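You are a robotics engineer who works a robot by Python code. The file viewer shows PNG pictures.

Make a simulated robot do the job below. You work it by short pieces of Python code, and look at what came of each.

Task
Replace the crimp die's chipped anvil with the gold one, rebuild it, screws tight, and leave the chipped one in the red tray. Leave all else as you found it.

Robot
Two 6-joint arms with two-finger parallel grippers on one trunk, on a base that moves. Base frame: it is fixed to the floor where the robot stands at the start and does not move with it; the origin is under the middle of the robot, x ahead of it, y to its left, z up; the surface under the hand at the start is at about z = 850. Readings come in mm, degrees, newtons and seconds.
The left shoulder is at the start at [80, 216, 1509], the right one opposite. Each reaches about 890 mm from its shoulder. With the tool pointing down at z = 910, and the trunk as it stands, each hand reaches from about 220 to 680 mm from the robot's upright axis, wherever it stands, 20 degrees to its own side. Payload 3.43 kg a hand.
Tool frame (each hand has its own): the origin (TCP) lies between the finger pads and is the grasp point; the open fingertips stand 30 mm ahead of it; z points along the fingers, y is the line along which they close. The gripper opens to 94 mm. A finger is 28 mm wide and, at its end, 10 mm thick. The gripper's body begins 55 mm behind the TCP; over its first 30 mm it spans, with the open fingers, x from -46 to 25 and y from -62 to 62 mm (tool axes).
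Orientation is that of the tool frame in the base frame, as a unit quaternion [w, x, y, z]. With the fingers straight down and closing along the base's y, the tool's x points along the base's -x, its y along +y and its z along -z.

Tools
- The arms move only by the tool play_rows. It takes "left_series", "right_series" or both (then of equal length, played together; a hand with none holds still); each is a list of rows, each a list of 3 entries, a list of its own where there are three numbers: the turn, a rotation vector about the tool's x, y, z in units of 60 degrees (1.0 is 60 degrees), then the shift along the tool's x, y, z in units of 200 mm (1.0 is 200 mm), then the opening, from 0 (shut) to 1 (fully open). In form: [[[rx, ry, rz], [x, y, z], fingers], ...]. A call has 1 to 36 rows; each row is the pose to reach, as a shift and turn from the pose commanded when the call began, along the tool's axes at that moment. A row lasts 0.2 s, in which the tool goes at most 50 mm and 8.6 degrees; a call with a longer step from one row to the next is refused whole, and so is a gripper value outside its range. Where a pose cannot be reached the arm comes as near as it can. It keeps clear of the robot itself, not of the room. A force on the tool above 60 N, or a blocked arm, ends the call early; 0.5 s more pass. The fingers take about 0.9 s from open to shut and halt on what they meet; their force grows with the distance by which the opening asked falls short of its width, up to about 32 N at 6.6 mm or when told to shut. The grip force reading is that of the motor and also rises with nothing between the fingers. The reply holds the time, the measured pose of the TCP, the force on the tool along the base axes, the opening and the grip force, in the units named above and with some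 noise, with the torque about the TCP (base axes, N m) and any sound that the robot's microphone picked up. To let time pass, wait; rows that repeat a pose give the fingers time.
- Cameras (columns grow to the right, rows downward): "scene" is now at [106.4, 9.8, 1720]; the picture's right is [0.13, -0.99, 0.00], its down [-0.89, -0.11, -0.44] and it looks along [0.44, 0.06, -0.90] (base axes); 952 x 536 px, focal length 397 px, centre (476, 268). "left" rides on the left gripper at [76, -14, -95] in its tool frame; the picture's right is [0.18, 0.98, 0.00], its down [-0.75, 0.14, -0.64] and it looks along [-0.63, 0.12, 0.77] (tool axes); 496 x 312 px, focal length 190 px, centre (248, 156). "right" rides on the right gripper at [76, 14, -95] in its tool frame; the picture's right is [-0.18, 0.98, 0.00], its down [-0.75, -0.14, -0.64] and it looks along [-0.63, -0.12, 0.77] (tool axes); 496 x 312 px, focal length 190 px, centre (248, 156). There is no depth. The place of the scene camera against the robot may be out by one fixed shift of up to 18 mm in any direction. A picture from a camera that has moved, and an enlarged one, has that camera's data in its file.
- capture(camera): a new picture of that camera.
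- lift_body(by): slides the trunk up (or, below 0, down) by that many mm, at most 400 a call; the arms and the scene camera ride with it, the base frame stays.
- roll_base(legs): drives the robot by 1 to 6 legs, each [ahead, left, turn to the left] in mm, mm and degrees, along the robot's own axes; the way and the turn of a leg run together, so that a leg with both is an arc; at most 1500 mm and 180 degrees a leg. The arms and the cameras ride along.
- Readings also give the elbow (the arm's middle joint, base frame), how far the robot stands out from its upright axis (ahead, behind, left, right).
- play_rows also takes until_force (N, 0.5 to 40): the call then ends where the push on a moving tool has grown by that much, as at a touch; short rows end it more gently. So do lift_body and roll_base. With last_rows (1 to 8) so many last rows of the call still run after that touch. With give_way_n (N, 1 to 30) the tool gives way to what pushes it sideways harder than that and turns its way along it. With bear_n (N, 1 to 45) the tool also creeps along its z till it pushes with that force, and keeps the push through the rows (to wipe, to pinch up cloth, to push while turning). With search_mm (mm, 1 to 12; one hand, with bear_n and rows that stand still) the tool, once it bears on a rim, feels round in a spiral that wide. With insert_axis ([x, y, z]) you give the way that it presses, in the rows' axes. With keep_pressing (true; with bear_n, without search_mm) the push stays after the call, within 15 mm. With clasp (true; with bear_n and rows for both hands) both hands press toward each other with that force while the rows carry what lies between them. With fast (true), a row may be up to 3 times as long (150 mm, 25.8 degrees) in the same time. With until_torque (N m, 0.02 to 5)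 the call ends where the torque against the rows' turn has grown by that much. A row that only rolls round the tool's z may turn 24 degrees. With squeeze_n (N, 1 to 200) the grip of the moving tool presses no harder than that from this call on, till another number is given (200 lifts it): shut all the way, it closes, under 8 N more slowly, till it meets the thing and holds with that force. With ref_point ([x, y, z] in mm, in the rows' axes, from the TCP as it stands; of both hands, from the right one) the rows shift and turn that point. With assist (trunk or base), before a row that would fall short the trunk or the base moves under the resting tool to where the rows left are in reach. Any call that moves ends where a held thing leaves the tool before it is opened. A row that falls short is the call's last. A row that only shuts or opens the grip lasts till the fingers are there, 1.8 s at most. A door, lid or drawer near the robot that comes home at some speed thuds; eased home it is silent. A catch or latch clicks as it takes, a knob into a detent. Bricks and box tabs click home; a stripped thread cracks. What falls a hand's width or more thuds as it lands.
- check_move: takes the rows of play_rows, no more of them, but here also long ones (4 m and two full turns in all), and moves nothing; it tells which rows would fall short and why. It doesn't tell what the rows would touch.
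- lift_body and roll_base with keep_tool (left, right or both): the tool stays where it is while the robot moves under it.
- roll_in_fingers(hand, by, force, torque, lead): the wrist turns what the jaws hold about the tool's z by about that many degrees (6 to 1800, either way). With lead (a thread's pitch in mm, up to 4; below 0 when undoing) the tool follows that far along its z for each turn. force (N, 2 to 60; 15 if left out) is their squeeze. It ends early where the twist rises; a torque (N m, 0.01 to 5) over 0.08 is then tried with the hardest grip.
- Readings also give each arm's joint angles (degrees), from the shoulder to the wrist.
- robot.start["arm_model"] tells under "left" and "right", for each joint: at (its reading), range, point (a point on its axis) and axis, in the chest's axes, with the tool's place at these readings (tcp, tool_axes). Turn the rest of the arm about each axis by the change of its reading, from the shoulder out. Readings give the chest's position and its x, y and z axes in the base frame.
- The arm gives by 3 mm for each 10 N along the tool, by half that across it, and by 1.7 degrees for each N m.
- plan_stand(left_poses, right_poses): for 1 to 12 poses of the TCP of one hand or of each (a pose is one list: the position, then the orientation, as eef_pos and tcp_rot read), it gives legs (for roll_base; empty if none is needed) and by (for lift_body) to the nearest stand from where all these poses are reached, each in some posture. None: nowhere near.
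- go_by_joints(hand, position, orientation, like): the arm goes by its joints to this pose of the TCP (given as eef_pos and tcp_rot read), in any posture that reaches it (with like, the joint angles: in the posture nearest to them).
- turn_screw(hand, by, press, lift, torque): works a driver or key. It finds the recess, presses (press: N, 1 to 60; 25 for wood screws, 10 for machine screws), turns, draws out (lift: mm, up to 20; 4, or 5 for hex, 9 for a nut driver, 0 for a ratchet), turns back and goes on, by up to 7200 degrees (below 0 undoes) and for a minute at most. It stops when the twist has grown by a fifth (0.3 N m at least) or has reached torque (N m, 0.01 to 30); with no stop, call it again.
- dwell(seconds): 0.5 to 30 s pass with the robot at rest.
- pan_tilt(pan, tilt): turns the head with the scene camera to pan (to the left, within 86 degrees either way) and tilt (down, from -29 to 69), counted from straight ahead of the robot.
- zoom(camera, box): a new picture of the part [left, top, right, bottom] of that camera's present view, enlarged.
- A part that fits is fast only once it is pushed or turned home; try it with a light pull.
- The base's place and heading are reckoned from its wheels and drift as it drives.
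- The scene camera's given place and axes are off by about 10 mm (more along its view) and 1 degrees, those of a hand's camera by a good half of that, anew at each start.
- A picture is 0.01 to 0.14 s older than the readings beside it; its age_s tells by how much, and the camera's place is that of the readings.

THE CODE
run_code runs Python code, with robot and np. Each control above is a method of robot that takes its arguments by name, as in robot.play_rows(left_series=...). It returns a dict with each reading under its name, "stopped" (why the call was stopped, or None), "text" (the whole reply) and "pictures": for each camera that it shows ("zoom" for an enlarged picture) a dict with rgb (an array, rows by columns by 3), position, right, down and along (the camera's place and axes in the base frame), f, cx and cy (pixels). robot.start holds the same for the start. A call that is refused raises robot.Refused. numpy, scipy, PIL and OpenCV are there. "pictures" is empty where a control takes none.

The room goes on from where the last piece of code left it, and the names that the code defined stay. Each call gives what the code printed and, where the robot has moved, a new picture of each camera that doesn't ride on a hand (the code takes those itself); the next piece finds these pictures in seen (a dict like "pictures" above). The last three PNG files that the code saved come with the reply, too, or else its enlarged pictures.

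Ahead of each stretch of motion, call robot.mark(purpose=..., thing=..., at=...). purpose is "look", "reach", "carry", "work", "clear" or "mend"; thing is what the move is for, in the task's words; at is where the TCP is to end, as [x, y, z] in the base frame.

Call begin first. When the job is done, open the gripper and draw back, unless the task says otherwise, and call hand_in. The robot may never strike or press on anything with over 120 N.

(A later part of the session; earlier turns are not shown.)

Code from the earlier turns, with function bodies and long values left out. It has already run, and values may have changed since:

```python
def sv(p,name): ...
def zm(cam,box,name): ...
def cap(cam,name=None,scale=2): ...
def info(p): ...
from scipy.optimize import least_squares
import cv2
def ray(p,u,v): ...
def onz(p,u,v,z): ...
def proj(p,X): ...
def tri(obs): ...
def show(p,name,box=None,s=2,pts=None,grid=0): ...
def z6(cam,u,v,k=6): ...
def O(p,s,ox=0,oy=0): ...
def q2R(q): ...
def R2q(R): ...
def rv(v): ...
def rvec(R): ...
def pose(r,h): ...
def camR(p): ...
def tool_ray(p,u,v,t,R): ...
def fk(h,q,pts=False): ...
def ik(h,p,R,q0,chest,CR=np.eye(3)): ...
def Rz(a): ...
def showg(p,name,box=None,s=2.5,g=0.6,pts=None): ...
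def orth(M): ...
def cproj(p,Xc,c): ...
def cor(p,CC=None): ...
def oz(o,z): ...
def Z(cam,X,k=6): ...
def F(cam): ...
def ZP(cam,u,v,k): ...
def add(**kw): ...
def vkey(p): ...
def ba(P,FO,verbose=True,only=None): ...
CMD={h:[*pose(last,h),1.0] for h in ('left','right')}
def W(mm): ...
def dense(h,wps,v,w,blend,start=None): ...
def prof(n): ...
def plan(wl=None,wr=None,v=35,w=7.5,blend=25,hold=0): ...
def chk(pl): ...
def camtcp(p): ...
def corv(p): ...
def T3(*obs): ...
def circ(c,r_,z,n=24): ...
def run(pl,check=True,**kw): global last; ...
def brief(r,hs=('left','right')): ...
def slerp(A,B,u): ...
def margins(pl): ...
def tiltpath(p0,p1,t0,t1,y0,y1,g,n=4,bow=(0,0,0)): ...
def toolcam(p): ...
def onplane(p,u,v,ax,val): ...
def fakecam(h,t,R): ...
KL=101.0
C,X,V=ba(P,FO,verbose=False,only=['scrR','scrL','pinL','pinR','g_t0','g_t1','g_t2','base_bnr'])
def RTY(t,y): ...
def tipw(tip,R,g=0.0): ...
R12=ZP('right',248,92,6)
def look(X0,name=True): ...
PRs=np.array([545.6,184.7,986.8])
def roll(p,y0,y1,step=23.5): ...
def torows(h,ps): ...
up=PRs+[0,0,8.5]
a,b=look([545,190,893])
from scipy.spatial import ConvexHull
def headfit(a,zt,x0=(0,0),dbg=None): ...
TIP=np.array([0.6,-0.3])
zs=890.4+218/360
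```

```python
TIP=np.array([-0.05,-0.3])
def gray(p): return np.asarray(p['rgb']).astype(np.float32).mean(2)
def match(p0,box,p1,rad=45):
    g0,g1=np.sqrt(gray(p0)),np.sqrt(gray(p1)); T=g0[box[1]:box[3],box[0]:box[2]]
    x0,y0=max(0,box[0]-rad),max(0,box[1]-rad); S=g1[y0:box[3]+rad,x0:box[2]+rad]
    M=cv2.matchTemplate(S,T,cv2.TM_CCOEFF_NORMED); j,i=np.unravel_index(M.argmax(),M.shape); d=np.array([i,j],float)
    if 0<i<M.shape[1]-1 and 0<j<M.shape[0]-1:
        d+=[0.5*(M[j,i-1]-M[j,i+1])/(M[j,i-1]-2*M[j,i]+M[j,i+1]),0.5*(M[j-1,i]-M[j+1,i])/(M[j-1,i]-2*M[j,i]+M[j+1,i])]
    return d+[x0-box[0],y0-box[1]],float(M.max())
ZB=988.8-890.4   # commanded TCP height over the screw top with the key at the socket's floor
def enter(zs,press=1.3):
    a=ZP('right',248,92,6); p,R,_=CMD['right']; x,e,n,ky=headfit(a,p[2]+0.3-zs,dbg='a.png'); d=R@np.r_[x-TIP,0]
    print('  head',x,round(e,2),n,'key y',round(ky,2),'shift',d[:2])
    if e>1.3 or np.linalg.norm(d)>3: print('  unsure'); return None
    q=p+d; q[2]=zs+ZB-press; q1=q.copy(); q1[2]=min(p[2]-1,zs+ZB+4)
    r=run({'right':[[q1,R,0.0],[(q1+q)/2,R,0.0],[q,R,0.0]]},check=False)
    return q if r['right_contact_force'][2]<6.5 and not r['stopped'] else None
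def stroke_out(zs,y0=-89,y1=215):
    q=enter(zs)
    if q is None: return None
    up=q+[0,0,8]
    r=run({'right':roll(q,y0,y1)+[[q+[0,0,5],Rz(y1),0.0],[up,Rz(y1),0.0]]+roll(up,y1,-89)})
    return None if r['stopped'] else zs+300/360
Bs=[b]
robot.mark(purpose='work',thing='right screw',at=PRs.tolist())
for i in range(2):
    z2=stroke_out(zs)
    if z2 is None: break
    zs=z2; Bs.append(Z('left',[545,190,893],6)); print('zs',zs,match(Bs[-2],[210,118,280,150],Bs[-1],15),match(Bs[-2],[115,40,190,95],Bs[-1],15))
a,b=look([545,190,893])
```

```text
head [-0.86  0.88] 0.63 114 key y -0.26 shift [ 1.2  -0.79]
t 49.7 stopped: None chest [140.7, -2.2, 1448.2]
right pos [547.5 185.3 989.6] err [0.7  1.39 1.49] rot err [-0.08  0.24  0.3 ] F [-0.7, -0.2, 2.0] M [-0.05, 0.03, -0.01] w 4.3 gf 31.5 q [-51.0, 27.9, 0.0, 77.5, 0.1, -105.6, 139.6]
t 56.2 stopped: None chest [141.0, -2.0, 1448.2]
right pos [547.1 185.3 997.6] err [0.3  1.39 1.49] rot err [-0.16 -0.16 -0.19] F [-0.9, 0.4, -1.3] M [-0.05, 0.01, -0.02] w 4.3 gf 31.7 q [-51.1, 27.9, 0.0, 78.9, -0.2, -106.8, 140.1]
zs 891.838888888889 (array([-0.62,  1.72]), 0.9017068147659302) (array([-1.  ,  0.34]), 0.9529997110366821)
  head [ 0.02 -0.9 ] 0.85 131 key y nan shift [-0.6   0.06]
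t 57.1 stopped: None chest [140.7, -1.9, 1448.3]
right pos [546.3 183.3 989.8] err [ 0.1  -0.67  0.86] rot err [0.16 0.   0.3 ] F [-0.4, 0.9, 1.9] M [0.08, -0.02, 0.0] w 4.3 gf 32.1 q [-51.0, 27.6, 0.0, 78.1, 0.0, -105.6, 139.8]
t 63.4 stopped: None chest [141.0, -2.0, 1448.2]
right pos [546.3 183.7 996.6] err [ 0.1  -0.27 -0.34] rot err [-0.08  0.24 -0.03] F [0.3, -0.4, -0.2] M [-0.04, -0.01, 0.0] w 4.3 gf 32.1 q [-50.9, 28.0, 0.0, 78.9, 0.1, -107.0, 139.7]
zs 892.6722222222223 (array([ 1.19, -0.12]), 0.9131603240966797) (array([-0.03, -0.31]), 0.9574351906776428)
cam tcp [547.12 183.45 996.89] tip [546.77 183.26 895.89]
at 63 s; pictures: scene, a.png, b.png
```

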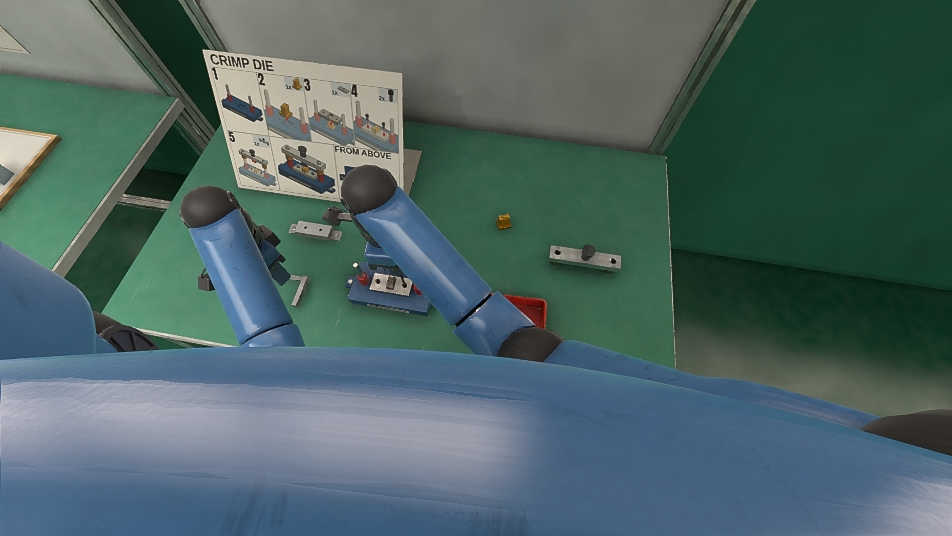

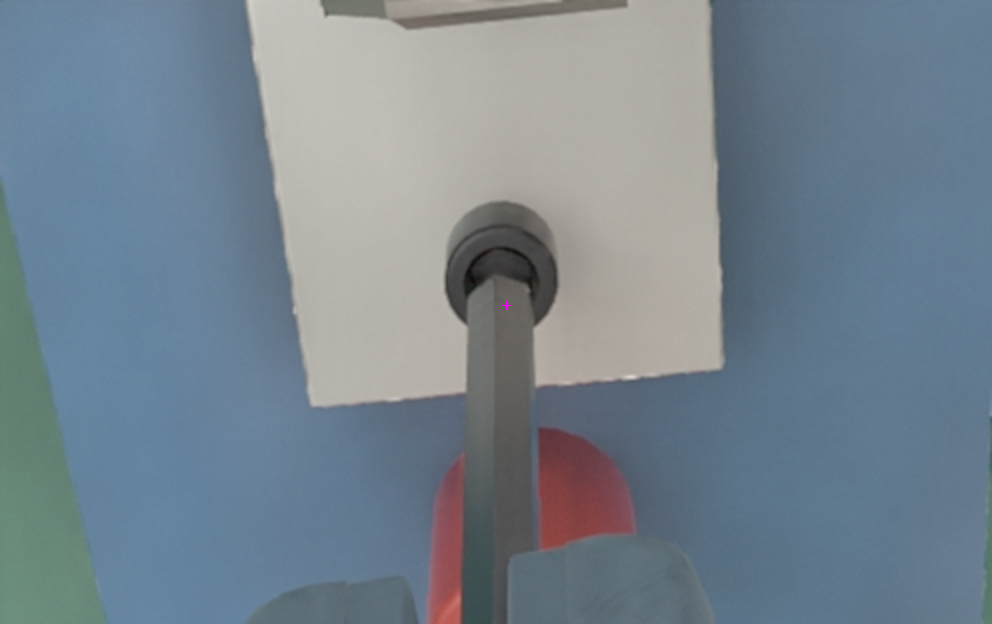

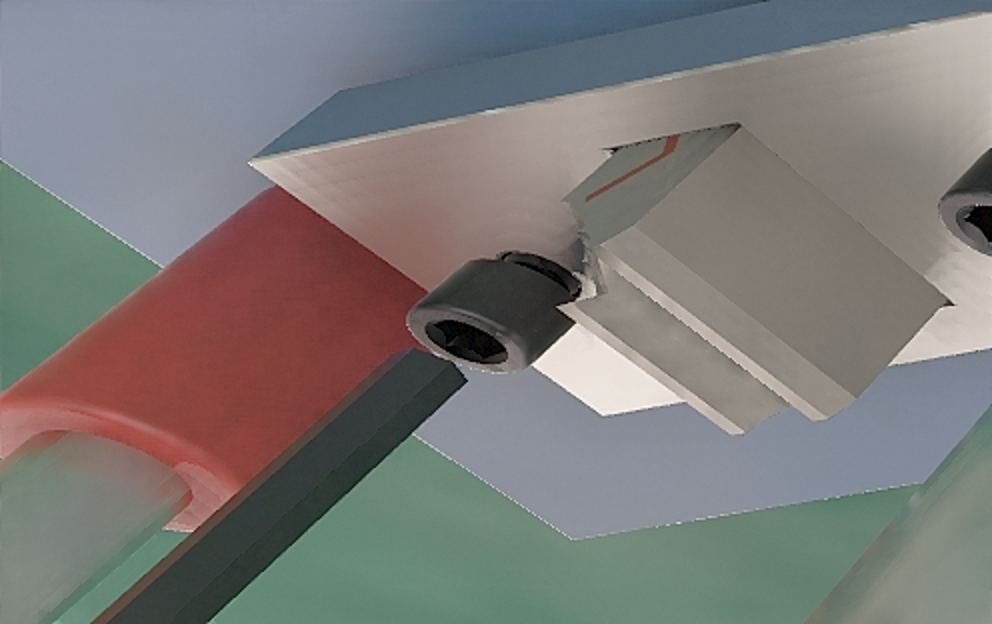

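```python
from scipy.ndimage import map_coordinates
def rimscore(p,c,z,off):
    pc=cor(p); im=cv2.GaussianBlur(np.sqrt(np.asarray(p['rgb']).astype(np.float32)),(0,0),0.7)
    d=np.array(c[:2])-pc['position'][:2]; a0=np.arctan2(d[1],d[0]); an=a0+np.radians(np.linspace(-85,85,40))
    U=proj(pc,np.c_[c[0]+4.95*np.cos(an),c[1]+4.95*np.sin(an),np.full(40,z-0.3)])+off
    T=np.gradient(U,axis=0); N=np.c_[T[:,1],-T[:,0]]; N/=np.linalg.norm(N,axis=1)[:,None]
    f=lambda Q: np.stack([map_coordinates(im[...,k],[Q[:,1]-.5,Q[:,0]-.5],order=1) for k in range(3)],1)
    A,B=f(U+1.3*N),f(U-1.3*N); D=A-B; ch=D-D.mean(1,keepdims=True)
    return np.minimum(np.linalg.norm(D,axis=1)*0.3+np.linalg.norm(ch,axis=1),2.0).mean(),U
def fitoff(p,c,z):
    best=max(((rimscore(p,c,z,np.array([du,dv]))[0],du,dv) for du in np.arange(-4,8,0.5) for dv in np.arange(4,16,0.5))); return np.array(best[1:])
def headz(p,c,off,lo=889,hi=902,dbg=None):
    zz=np.arange(lo,hi,0.1); sc=[rimscore(p,c,z,off)[0] for z in zz]; z=zz[int(np.argmax(sc))]
    if dbg: showg(p,dbg,g=0.6,s=2,pts=rimscore(p,c,z,off)[1][::6])
    return round(float(z),2),round(float(max(sc)),2)
OFFR=fitoff(Bs[0],X['scrR'],891.0); print(OFFR,[headz(q,X['scrR'],OFFR) for q in Bs])
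BL=[Z('left',[549,240,893],6)]; OFFL=fitoff(BL[0],X['scrL'],890.4); print(OFFL,headz(BL[0],X['scrL'],OFFL,dbg='c.png'))
headz(Bs[-1],X['scrR'],OFFR,dbg='b.png')
```

```text
[4.5 9. ] [(891.0, 1.25), (892.0, 1.53), (892.8, 1.53)]
[ 1. 10.] (890.4, 1.69)
at 63 s; pictures: c.png, b.png
```

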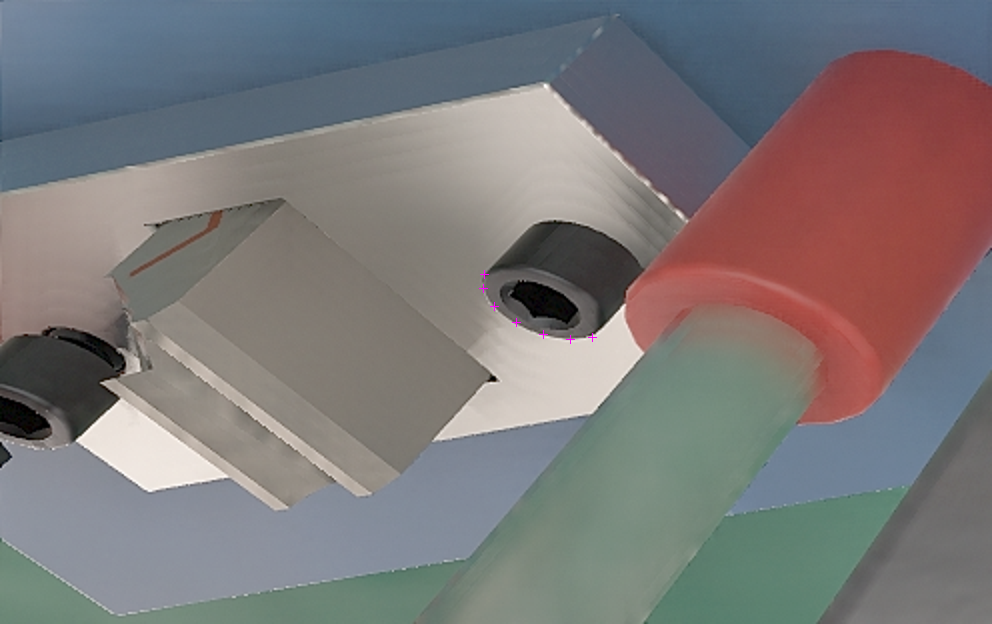

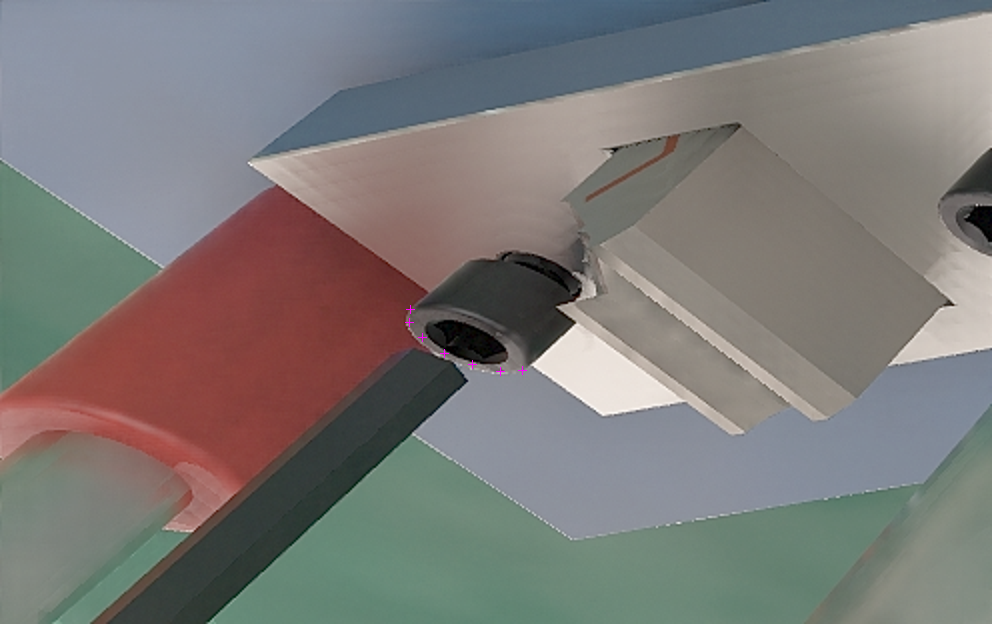

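```python
def refshot(ref):
    u=248-(ref['cx']-248)/6; v=156-(ref['cy']-156)/6; q=ZP('left',u,v,6)
    for k in ('position','right','down','along'): q[k]=ref[k]
    return q
def undo(zs,ref,c,off,nmax):
    for i in range(nmax):
        yw=np.degrees(np.arctan2(-CMD['right'][1][0,1],CMD['right'][1][1,1]))
        if abs(yw+145)<2: run({'right':roll(CMD['right'][0],215,-89)}); yw=-89
        q=enter(zs)
        if q is None: print('no entry'); return zs
        r=run({'right':roll(q,yw,215)+[[q+[0,0,5],Rz(215),0.0],[q+[0,0,8],Rz(215),0.0]]})
        z,sc=headz(refshot(ref),c,off,dbg='b.png'); print('>>> head z',z,sc,'expected',zs+0.83)
        if r['stopped'] or sc<0.8: return zs
        if z<zs+0.45: return z
        zs=z
    return zs
robot.mark(purpose='work',thing='right screw',at=[546.3,184,992])
print(headz(refshot(Bs[0]),X['scrR'],OFFR))
zs=undo(892.75,Bs[0],X['scrR'],OFFR,6); print(zs)
```

```text
(892.7, 1.56)
  head [ 0.39 -0.15] 0.78 134 key y nan shift [0.14 0.44]
t 64.4 stopped: None chest [141.1, -2.0, 1448.2]
right pos [546.2 183.6 992. ] err [-0.14 -0.81  2.15] rot err [ 0.08 -0.24 -0.35] F [0.6, 0.5, 2.2] M [0.02, -0.12, 0.02] w 4.3 gf 32.0 q [-51.2, 27.6, 0.0, 78.4, -0.2, -105.8, 140.2]
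t 67.9 stopped: None chest [140.6, -2.3, 1448.2]
right pos [546.1 184.6 998.9] err [-0.24  0.19  1.05] rot err [-0.11 -0.03 -0.2 ] F [-0.6, 0.5, -0.1] M [0.01, 0.0, -0.01] w 4.3 gf 31.7 q [-51.0, 28.0, 0.0, 79.0, 0.0, -107.0, -163.9]
>>> head z 890.3 1.13 expected 893.58
890.3
at 68 s; pictures: scene, a.png, b.png
```

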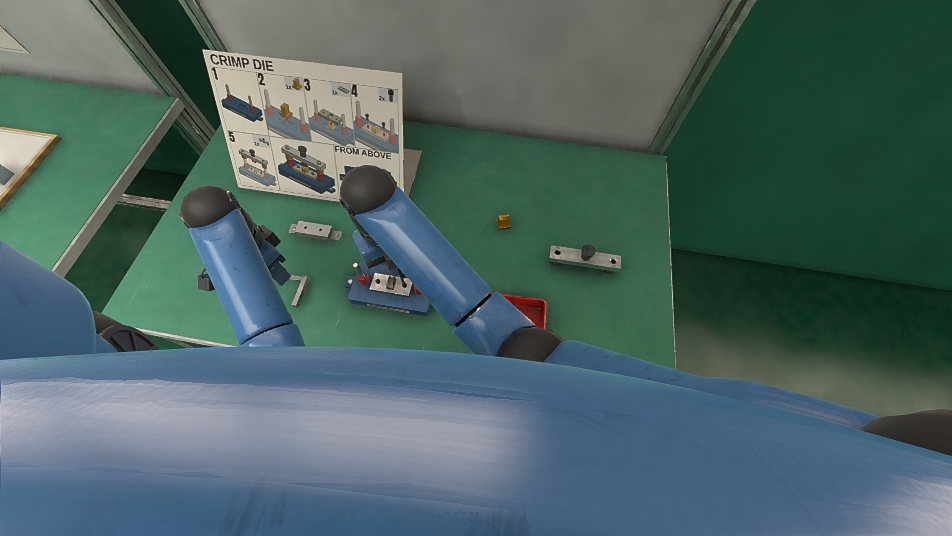

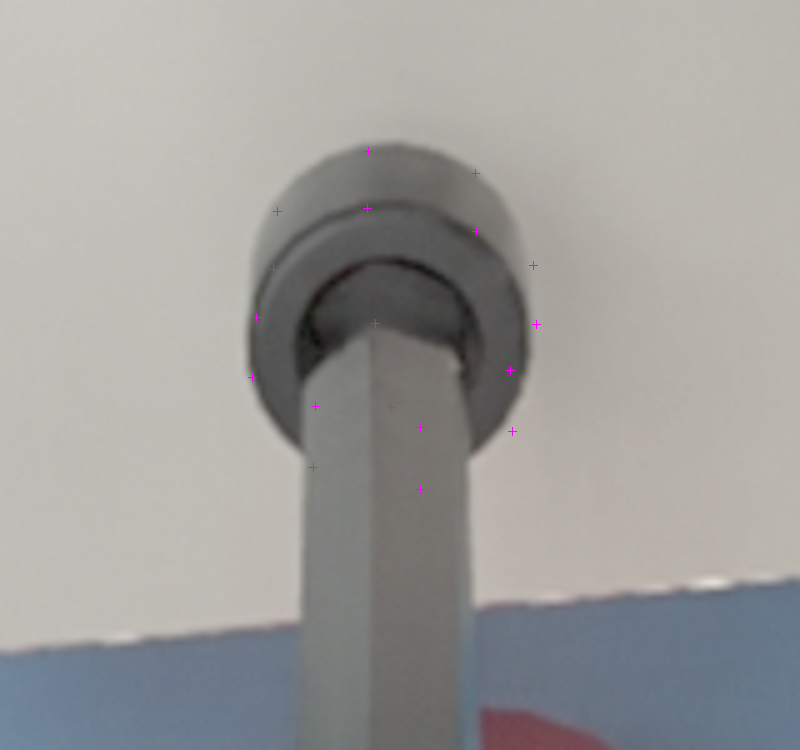

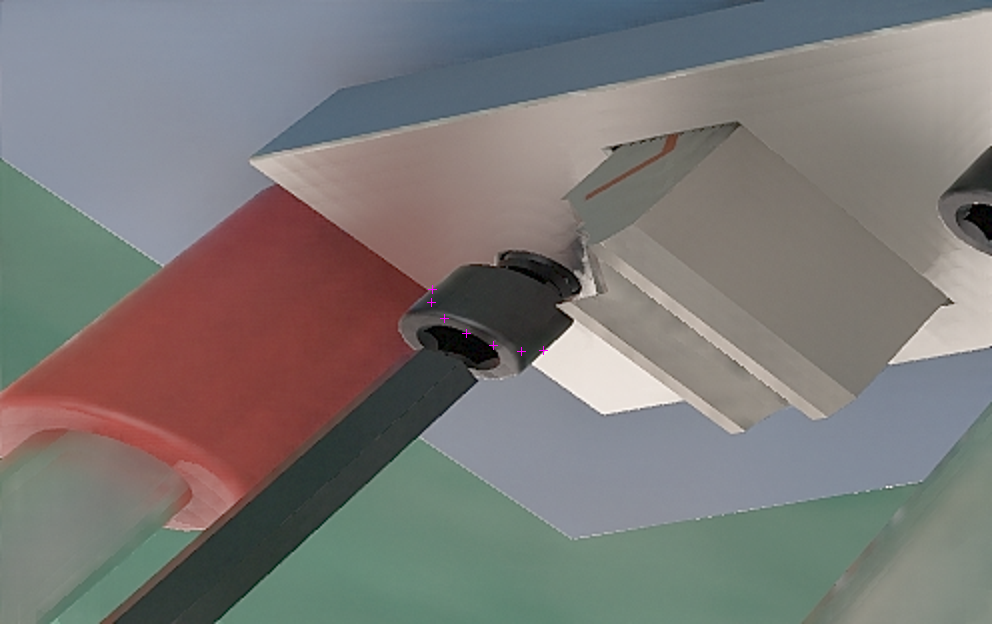

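```python
print(headz(refshot(Bs[0]),X['scrR'],OFFR,891.8,894.6))
def yawof(R): return np.degrees(np.arctan2(-R[0,1],R[1,1]))
def undo(zs,ref,c,off,nmax):
    for i in range(nmax):
        yw=yawof(CMD['right'][1])
        if abs(yw+145)<2: run({'right':roll(CMD['right'][0],215,-89)}); yw=-89
        q=enter(zs)
        if q is None: print('no entry'); return zs
        r=run({'right':roll(q,yw,215)+[[q+[0,0,5],Rz(215),0.0],[q+[0,0,9],Rz(215),0.0]]})
        z,sc=headz(refshot(ref),c,off,zs-1.0,zs+1.8,dbg='b.png'); ex=(215-yw-4)/360; print('>>> head z',z,sc,'expected',zs+ex)
        if r['stopped'] or sc<0.8: return zs
        if z<zs+ex*0.55: return z
        zs=z
    return zs
zs=undo(893.6,Bs[0],X['scrR'],OFFR,6); print(zs)
```

```text
(893.7, 1.11)
t 71.2 stopped: None chest [141.0, -2.0, 1448.2]
right pos [545.9 184.2 998.4] err [-0.44 -0.21  0.55] rot err [ 0.08  0.08 -0.19] F [-0.4, 0.4, -0.9] M [0.02, 0.02, 0.01] w 4.3 gf 31.7 q [-51.0, 27.9, 0.0, 79.2, 0.1, -107.0, 140.0]
  head [-0.12  0.11] 0.94 133 key y nan shift [ 0.41 -0.06]
t 72.0 stopped: None chest [141.0, -1.8, 1448.2]
right pos [546.8 183.8 991.8] err [ 0.05 -0.55  1.1 ] rot err [ 0.33 -0.16 -0.03] F [1.2, 1.8, -0.7] M [0.1, -0.1, -0.02] w 4.3 gf 32.1 q [-51.0, 27.4, 0.0, 78.8, 0.1, -105.9, 139.9]
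t 75.6 stopped: None chest [140.8, -2.3, 1448.2]
right pos [ 548.1  183.6 1000.7] err [ 1.35 -0.75  1.  ] rot err [-0.11 -0.03 -0.09] F [0.0, -0.7, 0.0] M [-0.01, -0.01, -0.01] w 4.3 gf 31.7 q [-50.9, 28.2, 0.0, 79.0, -0.1, -107.3, -164.1]
>>> head z 894.1 1.62 expected 894.4333333333334
t 79.0 stopped: None chest [140.8, -2.0, 1448.2]
right pos [547.3 183.3 999.7] err [ 0.55 -1.05  0.  ] rot err [ 0.24 -0.08 -0.03] F [1.1, -0.2, -0.4] M [0.01, 0.0, 0.01] w 4.3 gf 31.8 q [-51.0, 28.0, 0.0, 79.3, 0.0, -107.2, 140.0]
  head [-0.6  -1.04] 0.7 131 key y nan shift [-0.73 -0.57]
t 79.8 stopped: None chest [140.8, -1.8, 1448.2]
right pos [547.3 183.9 992.8] err [1.28 0.12 1.6 ] rot err [ 0.24 -0.08 -0.19] F [-0.1, 1.5, 1.6] M [0.11, 0.11, 0.02] w 4.3 gf 32.2 q [-50.9, 27.6, 0.0, 78.7, 0.2, -106.0, 139.9]
t 83.3 stopped: None chest [140.9, -2.3, 1448.2]
right pos [ 546.6  182.4 1000.9] err [ 0.58 -1.38  0.7 ] rot err [-0.04 -0.25 -0.09] F [-0.3, 0.4, -0.6] M [-0.02, 0.02, -0.02] w 4.3 gf 32.3 q [-51.0, 27.9, 0.0, 79.8, -0.1, -107.5, -164.1]
>>> head z 894.4 1.61 expected 894.9333333333334
894.4
at 83 s; pictures: scene, a.png, b.png
```

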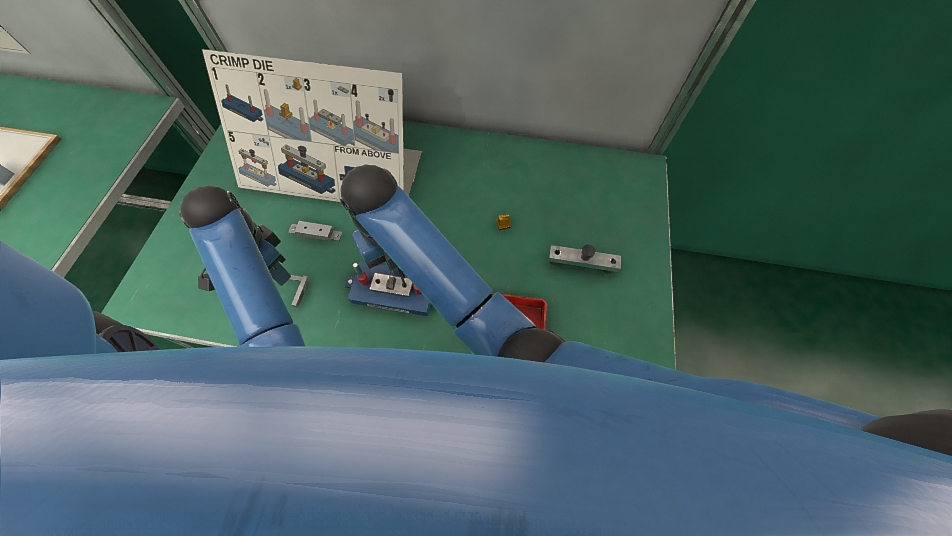

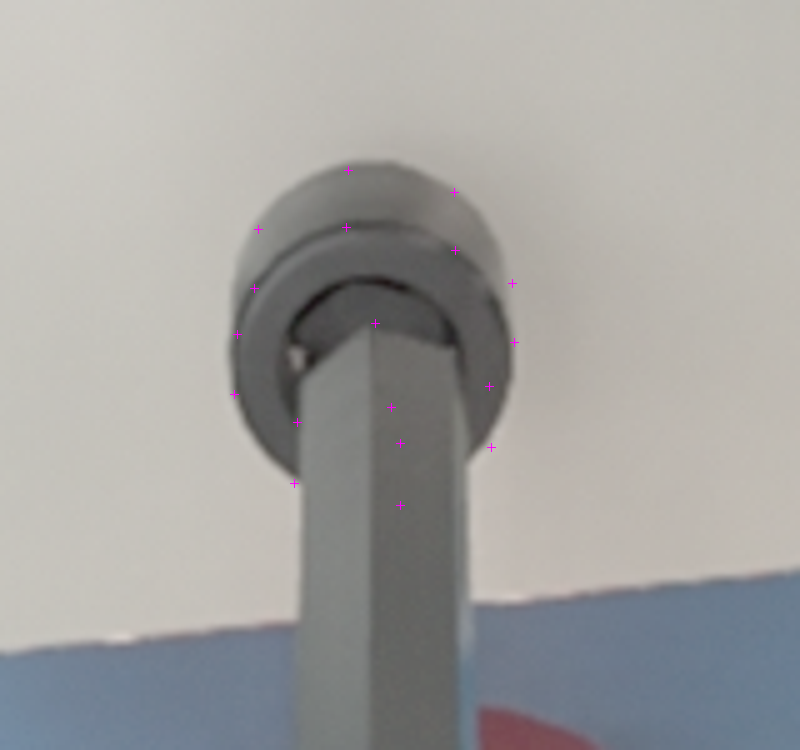

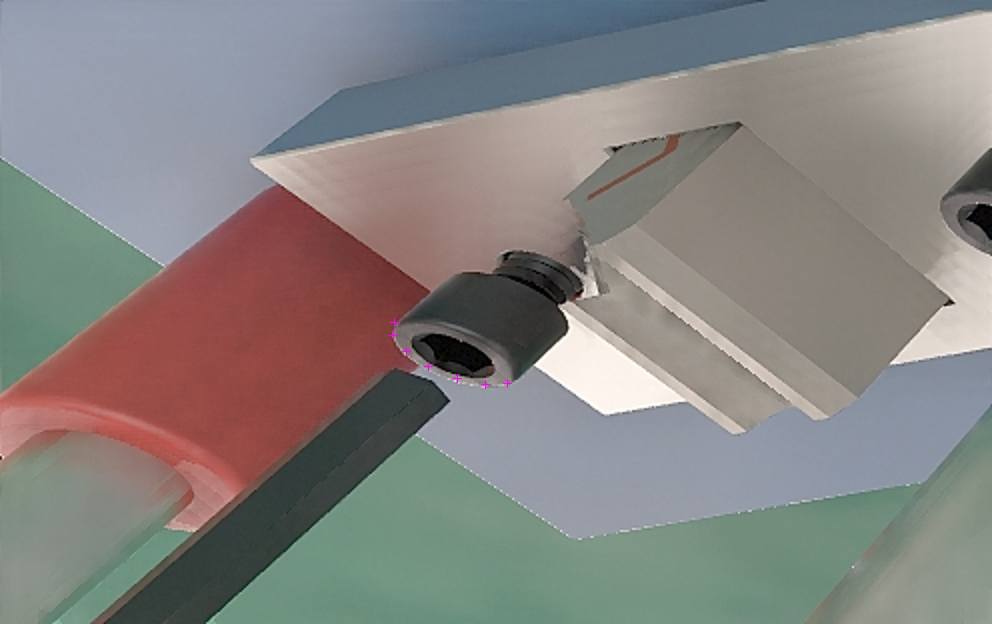

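```python
p0=CMD['right'][0].copy(); PLs=np.array([549.9,242.1,996.0])
pl=plan(wr=[(p0+[0,0,5],Rz(200)),([547,196,1011],Rz(150)),([548,214,1012],Rz(80)),([549,232,1011],Rz(10)),(PLs+[0,0,6],Rz(-45)),(PLs,Rz(-63.5))],v=20,w=23,blend=10)
print([np.round(p+KL*R[:,2]).tolist() for p,R,g in pl['right']]); margins(pl)
robot.mark(purpose='carry',thing='hex key, to the left screw',at=PLs.tolist())
r=run(pl,fast=True)
a=ZP('right',248,92,6); print(headfit(a,CMD['right'][0][2]+0.3-890.4,dbg='a.png'))
print(headz(refshot(BL[0]),X['scrL'],OFFL,889,893,dbg='b.png'),headz(refshot(Bs[0]),X['scrR'],OFFR,892,897))
```

```text
[[546.0, 184.0, 900.0], [546.0, 184.0, 904.0], [546.0, 188.0, 906.0], [547.0, 193.0, 909.0], [547.0, 199.0, 910.0], [547.0, 204.0, 910.0], [548.0, 210.0, 911.0], [548.0, 215.0, 911.0], [548.0, 221.0, 911.0], [549.0, 226.0, 910.0], [549.0, 231.0, 910.0], [549.0, 236.0, 907.0], [550.0, 240.0, 903.0], [550.0, 242.0, 900.0], [550.0, 242.0, 896.0], [550.0, 242.0, 895.0]]
right [7, 6, 6, 6, 7, 7, 8, 8, 9, 10, 10, 11, 12, 13, 14, 14] [ -54.   37.    0.   64.    0. -100.  118.]
t 86.9 stopped: None chest [141.1, -2.0, 1448.2]
right pos [551.5 240.8 995.9] err [ 1.6 -1.3 -0.1] rot err [-0.16 -0.04 -0.1 ] F [-0.1, -0.9, 0.3] M [-0.02, 0.0, 0.01] w 4.3 gf 32.2 q [-54.5, 36.7, 0.0, 63.6, -0.1, -100.4, 117.8]
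(array([-0.71,  0.06]), 0.7987656891887553, 132, np.float64(-0.6754602891845565))
(889.7, 1.11) (894.4, 1.45)
at 87 s; pictures: scene, a.png, b.png
```

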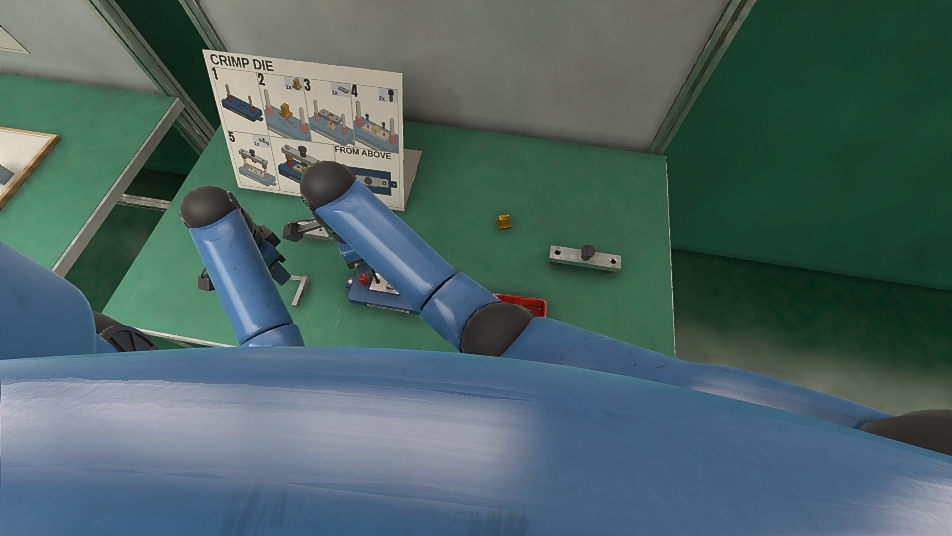

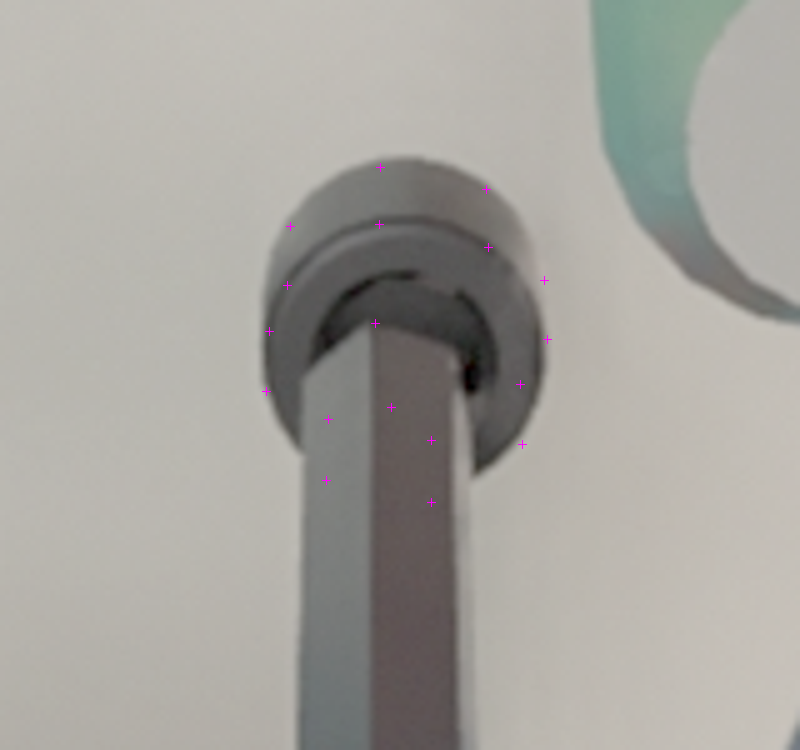

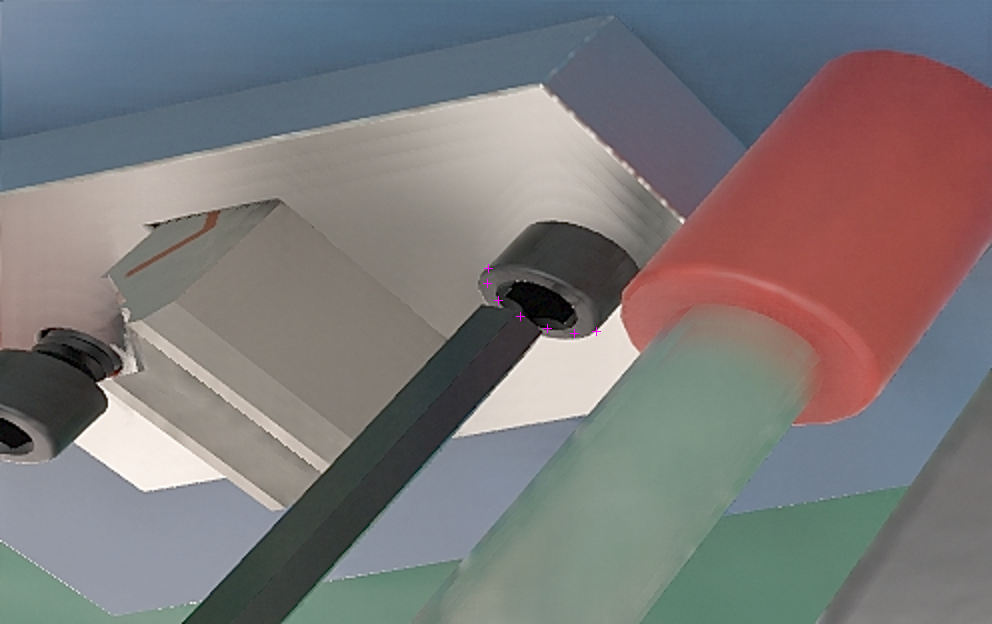

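```python
TIP=np.array([-0.1,-0.3])
robot.mark(purpose='work',thing='left screw',at=[549.9,242.5,988])
q=enter(890.4,press=1.8)
if q is not None:
    r=run({'right':roll(q,-63.5,-15,8)},until_torque=0.12)
    print(yawof(CMD['right'][1]))
a,b=look([549,240,893])
```

```text
head [-0.71  0.06] 0.81 132 key y -0.68 shift [ 0.59 -0.39]
t 87.6 stopped: None chest [140.5, -1.9, 1448.3]
right pos [551.5 241.  988.3] err [ 1.01 -0.71  1.3 ] rot err [0.06 0.1  0.06] F [-0.7, 1.2, 4.3] M [0.08, 0.07, -0.01] w 4.3 gf 32.5 q [-54.3, 36.6, 0.0, 62.5, 0.2, -99.1, 117.6]
t 89.6 stopped: None chest [140.6, -2.1, 1448.2]
right pos [551.6 240.8 988.4] err [ 1.11 -0.91  1.4 ] rot err [0.39 0.3  0.07] F [-1.5, 0.0, 2.9] M [0.12, 0.1, -0.02] w 4.3 gf 31.9 q [-54.2, 36.6, 0.0, 62.6, 0.5, -99.1, 69.0]
-15.000000000000002
cam tcp [550.67 242.13 988.12] tip [550.14 242.76 887.13]
at 90 s; pictures: scene, a.png, b.png
```

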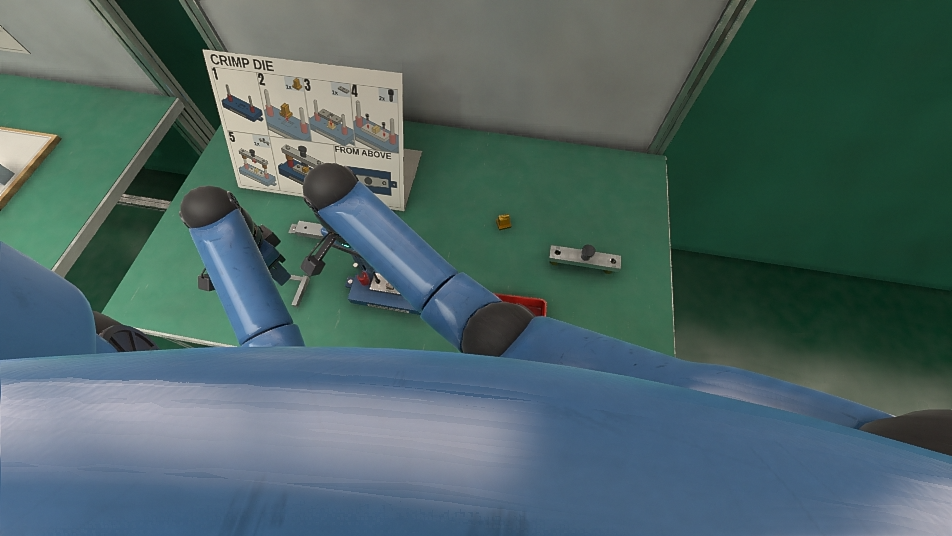

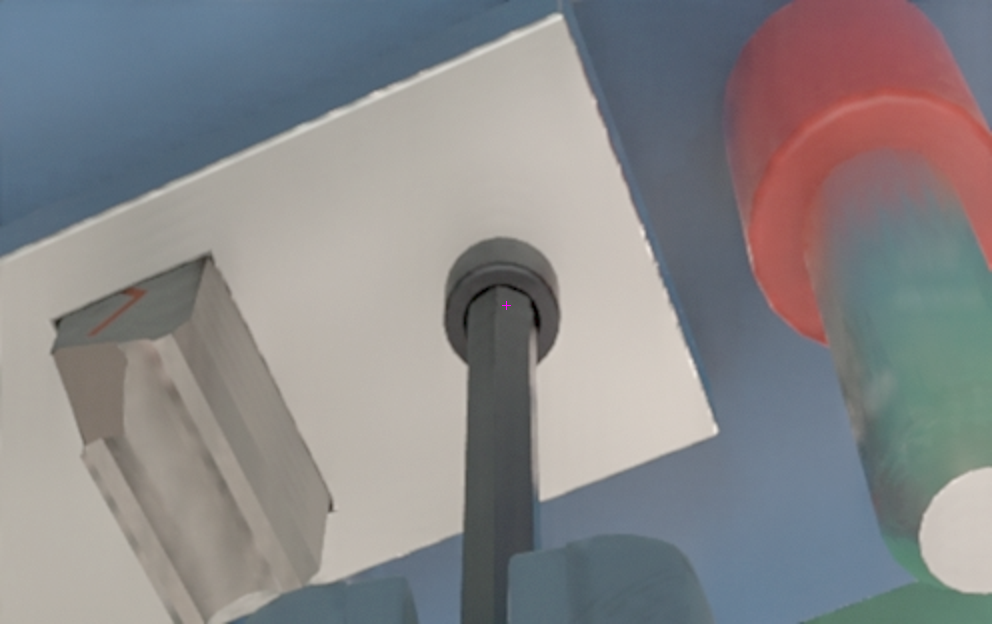

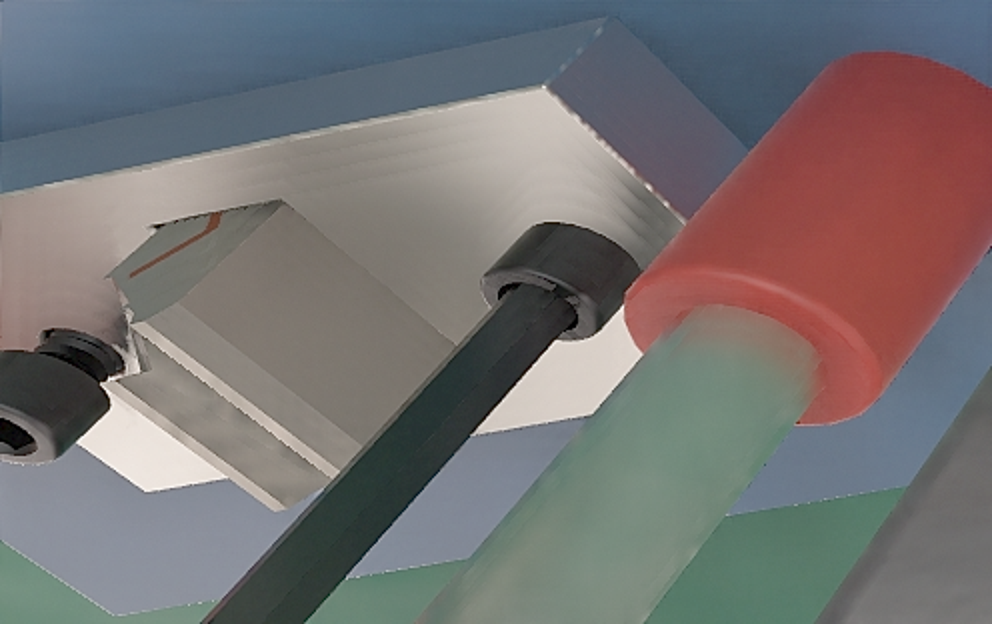

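```python
q=q+[-0.8,0.3,0.4]
r=run({'right':[[q,Rz(-8),0.0]]+roll(q,-8,215)+[[q+[0,0,5],Rz(215),0.0],[q+[0,0,10],Rz(215),0.0]]})
zl=890.4+275/360
print(headz(refshot(BL[0]),X['scrL'],OFFL,zl-1,zl+1,dbg='b.png'),zl)
def undo(zs,ref,c,off,nmax):
    for i in range(nmax):
        yw=yawof(CMD['right'][1])
        if abs(yw+145)<2: run({'right':roll(CMD['right'][0],215,-89)}); yw=-89
        q=enter(zs)
        if q is None: print('no entry'); return zs
        r=run({'right':roll(q,yw,215)+[[q+[0,0,5],Rz(215),0.0],[q+[0,0,10],Rz(215),0.0]]})
        z,sc=headz(refshot(ref),c,off,zs-0.6,zs+1.6,dbg='b.png'); ex=(215-yw-4)/360; print('>>> head z',z,sc,'expected',zs+ex)
        if r['stopped'] or sc<0.8: return zs
        if z<zs+ex*0.45: return z
        zs=(z+2*(zs+ex))/3
    return zs
zl=undo(zl,BL[0],X['scrL'],OFFL,4); print(zl)
```

```text
t 92.7 stopped: None chest [140.6, -2.4, 1448.2]
right pos [550.2 241.6 998.9] err [ 0.51 -0.41  1.5 ] rot err [0.   0.   0.02] F [-0.1, 0.2, 0.2] M [0.01, 0.02, -0.01] w 4.3 gf 31.9 q [-54.5, 36.5, 0.0, 64.4, 0.1, -101.0, -160.7]
(890.86, 1.46) 891.1638888888889
t 96.1 stopped: None chest [141.0, -1.9, 1448.2]
right pos [550.  241.2 998.2] err [ 0.31 -0.81  0.8 ] rot err [ 0.08  0.24 -0.03] F [0.4, 0.1, -0.7] M [0.0, 0.02, 0.01] w 4.3 gf 31.3 q [-54.3, 36.7, 0.0, 64.1, 0.3, -100.8, 143.3]
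  head [-0.12  0.13] 2.21 200 key y -0.51 shift [ 0.43 -0.01]
  unsure
no entry
891.1638888888889
at 96 s; pictures: scene, b.png, a.png
```

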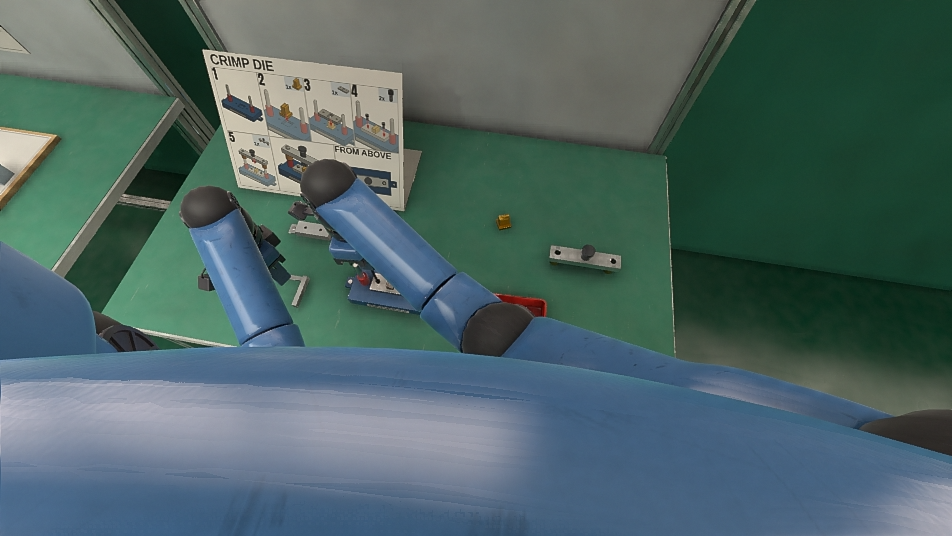

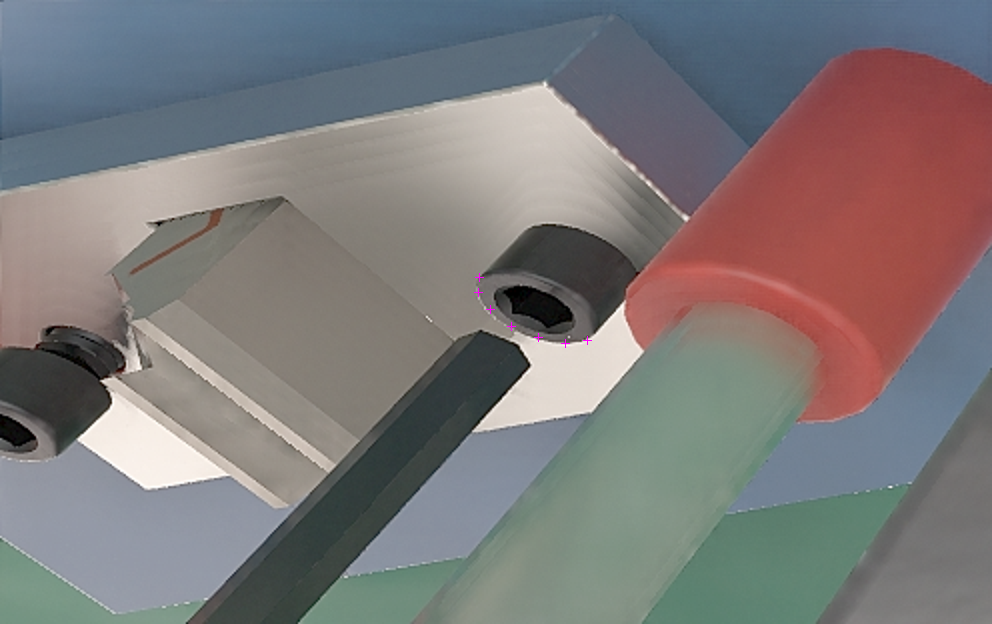

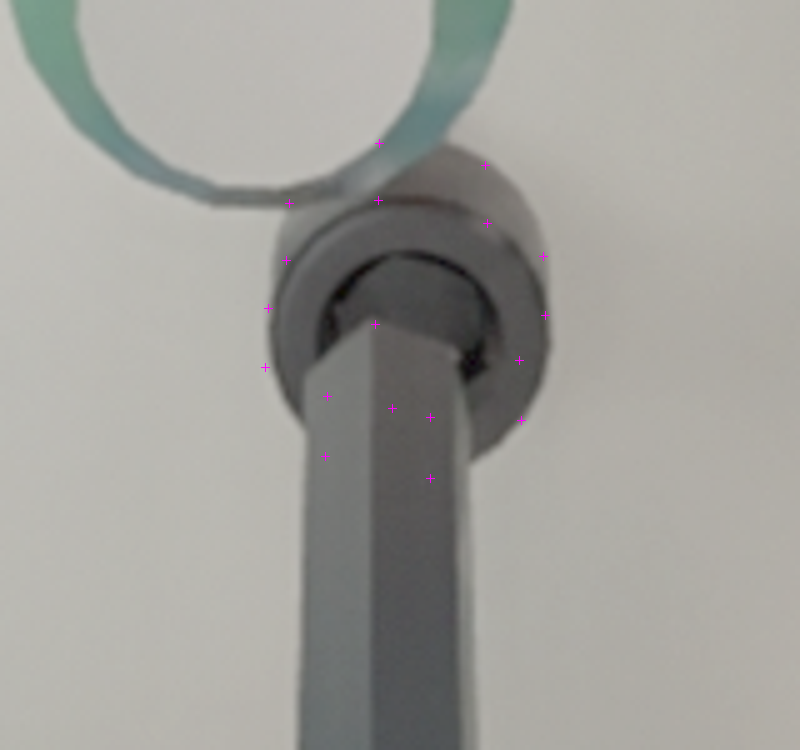

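```python
def headfit2(a,zt,dbg=None,rad=2.6,x0=(0,0)):
    """centre of the head's top in tool x,y from its dark rim"""
    tc=toolcam(a); g=cv2.GaussianBlur(np.log(np.asarray(a['rgb']).astype(np.float32).mean(2)+8),(0,0),0.7)
    an=np.radians(np.linspace(-112,112,57)); U=np.c_[np.cos(an),np.sin(an)]
    def f(x,r_): 
        Q=proj(tc,np.c_[x+r_*U,np.full(len(U),zt+0.3)]); return map_coordinates(g,[Q[:,1]-.5,Q[:,0]-.5],order=1)
    def sc(x): return np.clip(f(x,5.3)-f(x,4.85),-0.1,0.55).mean()
    gr=[np.array([i,j])+x0 for i in np.arange(-rad,rad+.01,0.2) for j in np.arange(-rad,rad+.01,0.2)]; x=max(gr,key=sc)
    gr=[x+[i,j] for i in np.arange(-.2,.21,0.05) for j in np.arange(-.2,.21,0.05)]; x=max(gr,key=sc)
    kt=proj(tc,[0,0,KL])
    if dbg: showg(a,dbg,[int(kt[0])-80,int(kt[1])-80,int(kt[0])+80,int(kt[1])+70],5,0.5,pts=list(proj(tc,circ(x,5,zt+0.3,16)))+[proj(tc,[TIP[0]+2.89,TIP[1],KL])])
    return x,round(float(sc(x)),3)
a=ZP('right',248,92,6); print(headfit2(a,CMD['right'][0][2]+0.3-zl,'c.png'),headfit2(R12,110))
def enter(zs,press=1.3):
    a=ZP('right',248,92,6); p,R,_=CMD['right']; x,sc=headfit2(a,p[2]+0.3-zs,dbg='a.png'); d=R@np.r_[x-TIP,0]
    print('  head',x,sc,'shift',d[:2])
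    if sc<0.3 or np.linalg.norm(d)>2.5: print('  unsure'); return None
    q=p+d; q[2]=zs+ZB-press; q1=q.copy(); q1[2]=min(p[2]-1,zs+ZB+4)
    r=run({'right':[[q1,R,0.0],[(q1+q)/2,R,0.0],[q,R,0.0]]},check=False)
    return q if r['right_contact_force'][2]<6.5 and not r['stopped'] else None
TIP=np.array([0.1,-0.35])
zl=undo(zl,BL[0],X['scrL'],OFFL,4); print(zl)
```

```text
(array([-0.15,  0.3 ]), 0.465) (array([-0.55, -0.15]), 0.477)
  head [-0.15  0.3 ] 0.465 shift [ 0.65 -0.24]
t 97.1 stopped: None chest [141.0, -2.1, 1448.2]
right pos [550.2 241.4 988.2] err [-0.15 -0.37 -0.06] rot err [ 0.16  0.16 -0.03] F [0.7, -0.3, 1.7] M [0.0, -0.05, -0.03] w 4.3 gf 32.3 q [-54.4, 36.5, 0.0, 63.0, 0.1, -99.4, 143.2]
t 100.8 stopped: None chest [141.0, -2.0, 1448.2]
right pos [549.5 240.5 998.5] err [-0.85 -1.27  0.24] rot err [ 0.25 -0.04 -0.31] F [0.8, 0.2, 0.1] M [0.0, 0.02, 0.02] w 4.3 gf 32.3 q [-54.4, 36.5, 0.0, 64.5, 0.1, -100.9, -160.4]
>>> head z 891.56 1.32 expected 891.9972222222223
t 104.1 stopped: None chest [141.0, -1.9, 1448.2]
right pos [550.  242.2 999.9] err [-0.35  0.43  1.64] rot err [ 0.    0.   -0.03] F [0.1, -0.4, -0.4] M [0.02, 0.0, -0.01] w 4.3 gf 31.9 q [-54.5, 36.6, 0.0, 64.5, -0.1, -101.0, 143.4]
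  head [-0.45 -0.25] 0.416 shift [ 0.11 -0.55]
t 104.9 stopped: None chest [140.8, -1.8, 1448.2]
right pos [550.8 242.6 991.4] err [0.35 1.38 2.45] rot err [ 0.32  0.   -0.03] F [-1.1, 0.7, 2.2] M [0.1, 0.05, 0.03] w 4.3 gf 32.5 q [-54.4, 36.5, 0.0, 63.1, 0.1, -99.4, 143.2]
t 108.6 stopped: None chest [140.6, -2.2, 1448.2]
right pos [551.4 240.9 999. ] err [ 0.95 -0.32  0.05] rot err [-0.14  0.07 -0.09] F [0.4, -0.1, 0.2] M [0.01, -0.03, 0.01] w 4.3 gf 31.8 q [-54.4, 36.8, 0.0, 64.1, -0.1, -101.1, -160.6]
>>> head z 892.35 1.35 expected 892.6848148148149
t 111.9 stopped: None chest [141.0, -2.0, 1448.2]
right pos [ 550.9  240.  1000.7] err [ 0.45 -1.22  1.75] rot err [0.24 0.08 0.13] F [0.8, 0.7, 0.1] M [0.0, -0.03, 0.03] w 4.3 gf 32.0 q [-54.3, 36.5, 0.0, 64.8, 0.2, -101.1, 143.0]
  head [ 0.5  -0.35] 0.48 shift [-0.01  0.4 ]
t 112.7 stopped: None chest [140.5, -0.3, 1447.8]
right pos [550.8 241.2 991.5] err [ 0.35 -0.42  1.83] rot err [0.32 0.   0.13] F [0.1, 1.7, 1.8] M [0.12, 0.01, -0.01] w 4.3 gf 32.6 q [-54.3, 36.5, 0.0, 63.3, 0.3, -99.5, 143.0]
t 116.3 stopped: None chest [141.2, -2.1, 1447.8]
right pos [ 550.5  241.6 1001.7] err [ 0.05 -0.02  2.03] rot err [0.   0.   0.02] F [0.3, -0.1, -0.7] M [0.0, 0.03, -0.01] w 4.3 gf 32.5 q [-54.4, 36.8, 0.0, 64.3, 0.0, -101.2, -160.8]
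>>> head z 893.27 1.44 expected 893.4065432098766
t 119.5 stopped: None chest [141.6, -1.8, 1447.8]
right pos [ 550.8  241.6 1001.6] err [ 0.35 -0.02  1.93] rot err [-0.08  0.24  0.13] F [0.1, -0.3, -0.7] M [-0.04, 0.0, -0.02] w 4.3 gf 32.0 q [-54.4, 36.9, 0.0, 64.2, 0.1, -101.2, 143.1]
  head [ 0.15 -0.75] 0.45 shift [-0.4   0.04]
t 120.2 stopped: None chest [141.6, -1.7, 1447.9]
right pos [550.8 242.6 991.9] err [0.75 0.93 1.44] rot err [-0.16 -0.    0.13] F [1.0, -0.1, 3.2] M [-0.02, -0.04, -0.03] w 4.3 gf 32.0 q [-54.5, 36.7, 0.0, 63.1, 0.0, -99.7, 143.2]
t 123.8 stopped: None chest [141.3, -1.9, 1447.8]
right pos [ 548.6  240.6 1001.6] err [-1.45 -1.07  1.14] rot err [ 0.07  0.14 -0.09] F [0.5, -0.5, -0.9] M [-0.04, 0.01, 0.0] w 4.3 gf 32.4 q [-54.4, 36.6, 0.0, 64.8, 0.1, -101.5, -160.7]
>>> head z 894.46 1.13 expected 894.1943621399178
894.2829080932785
at 124 s; pictures: scene, c.png, a.png, b.png
```

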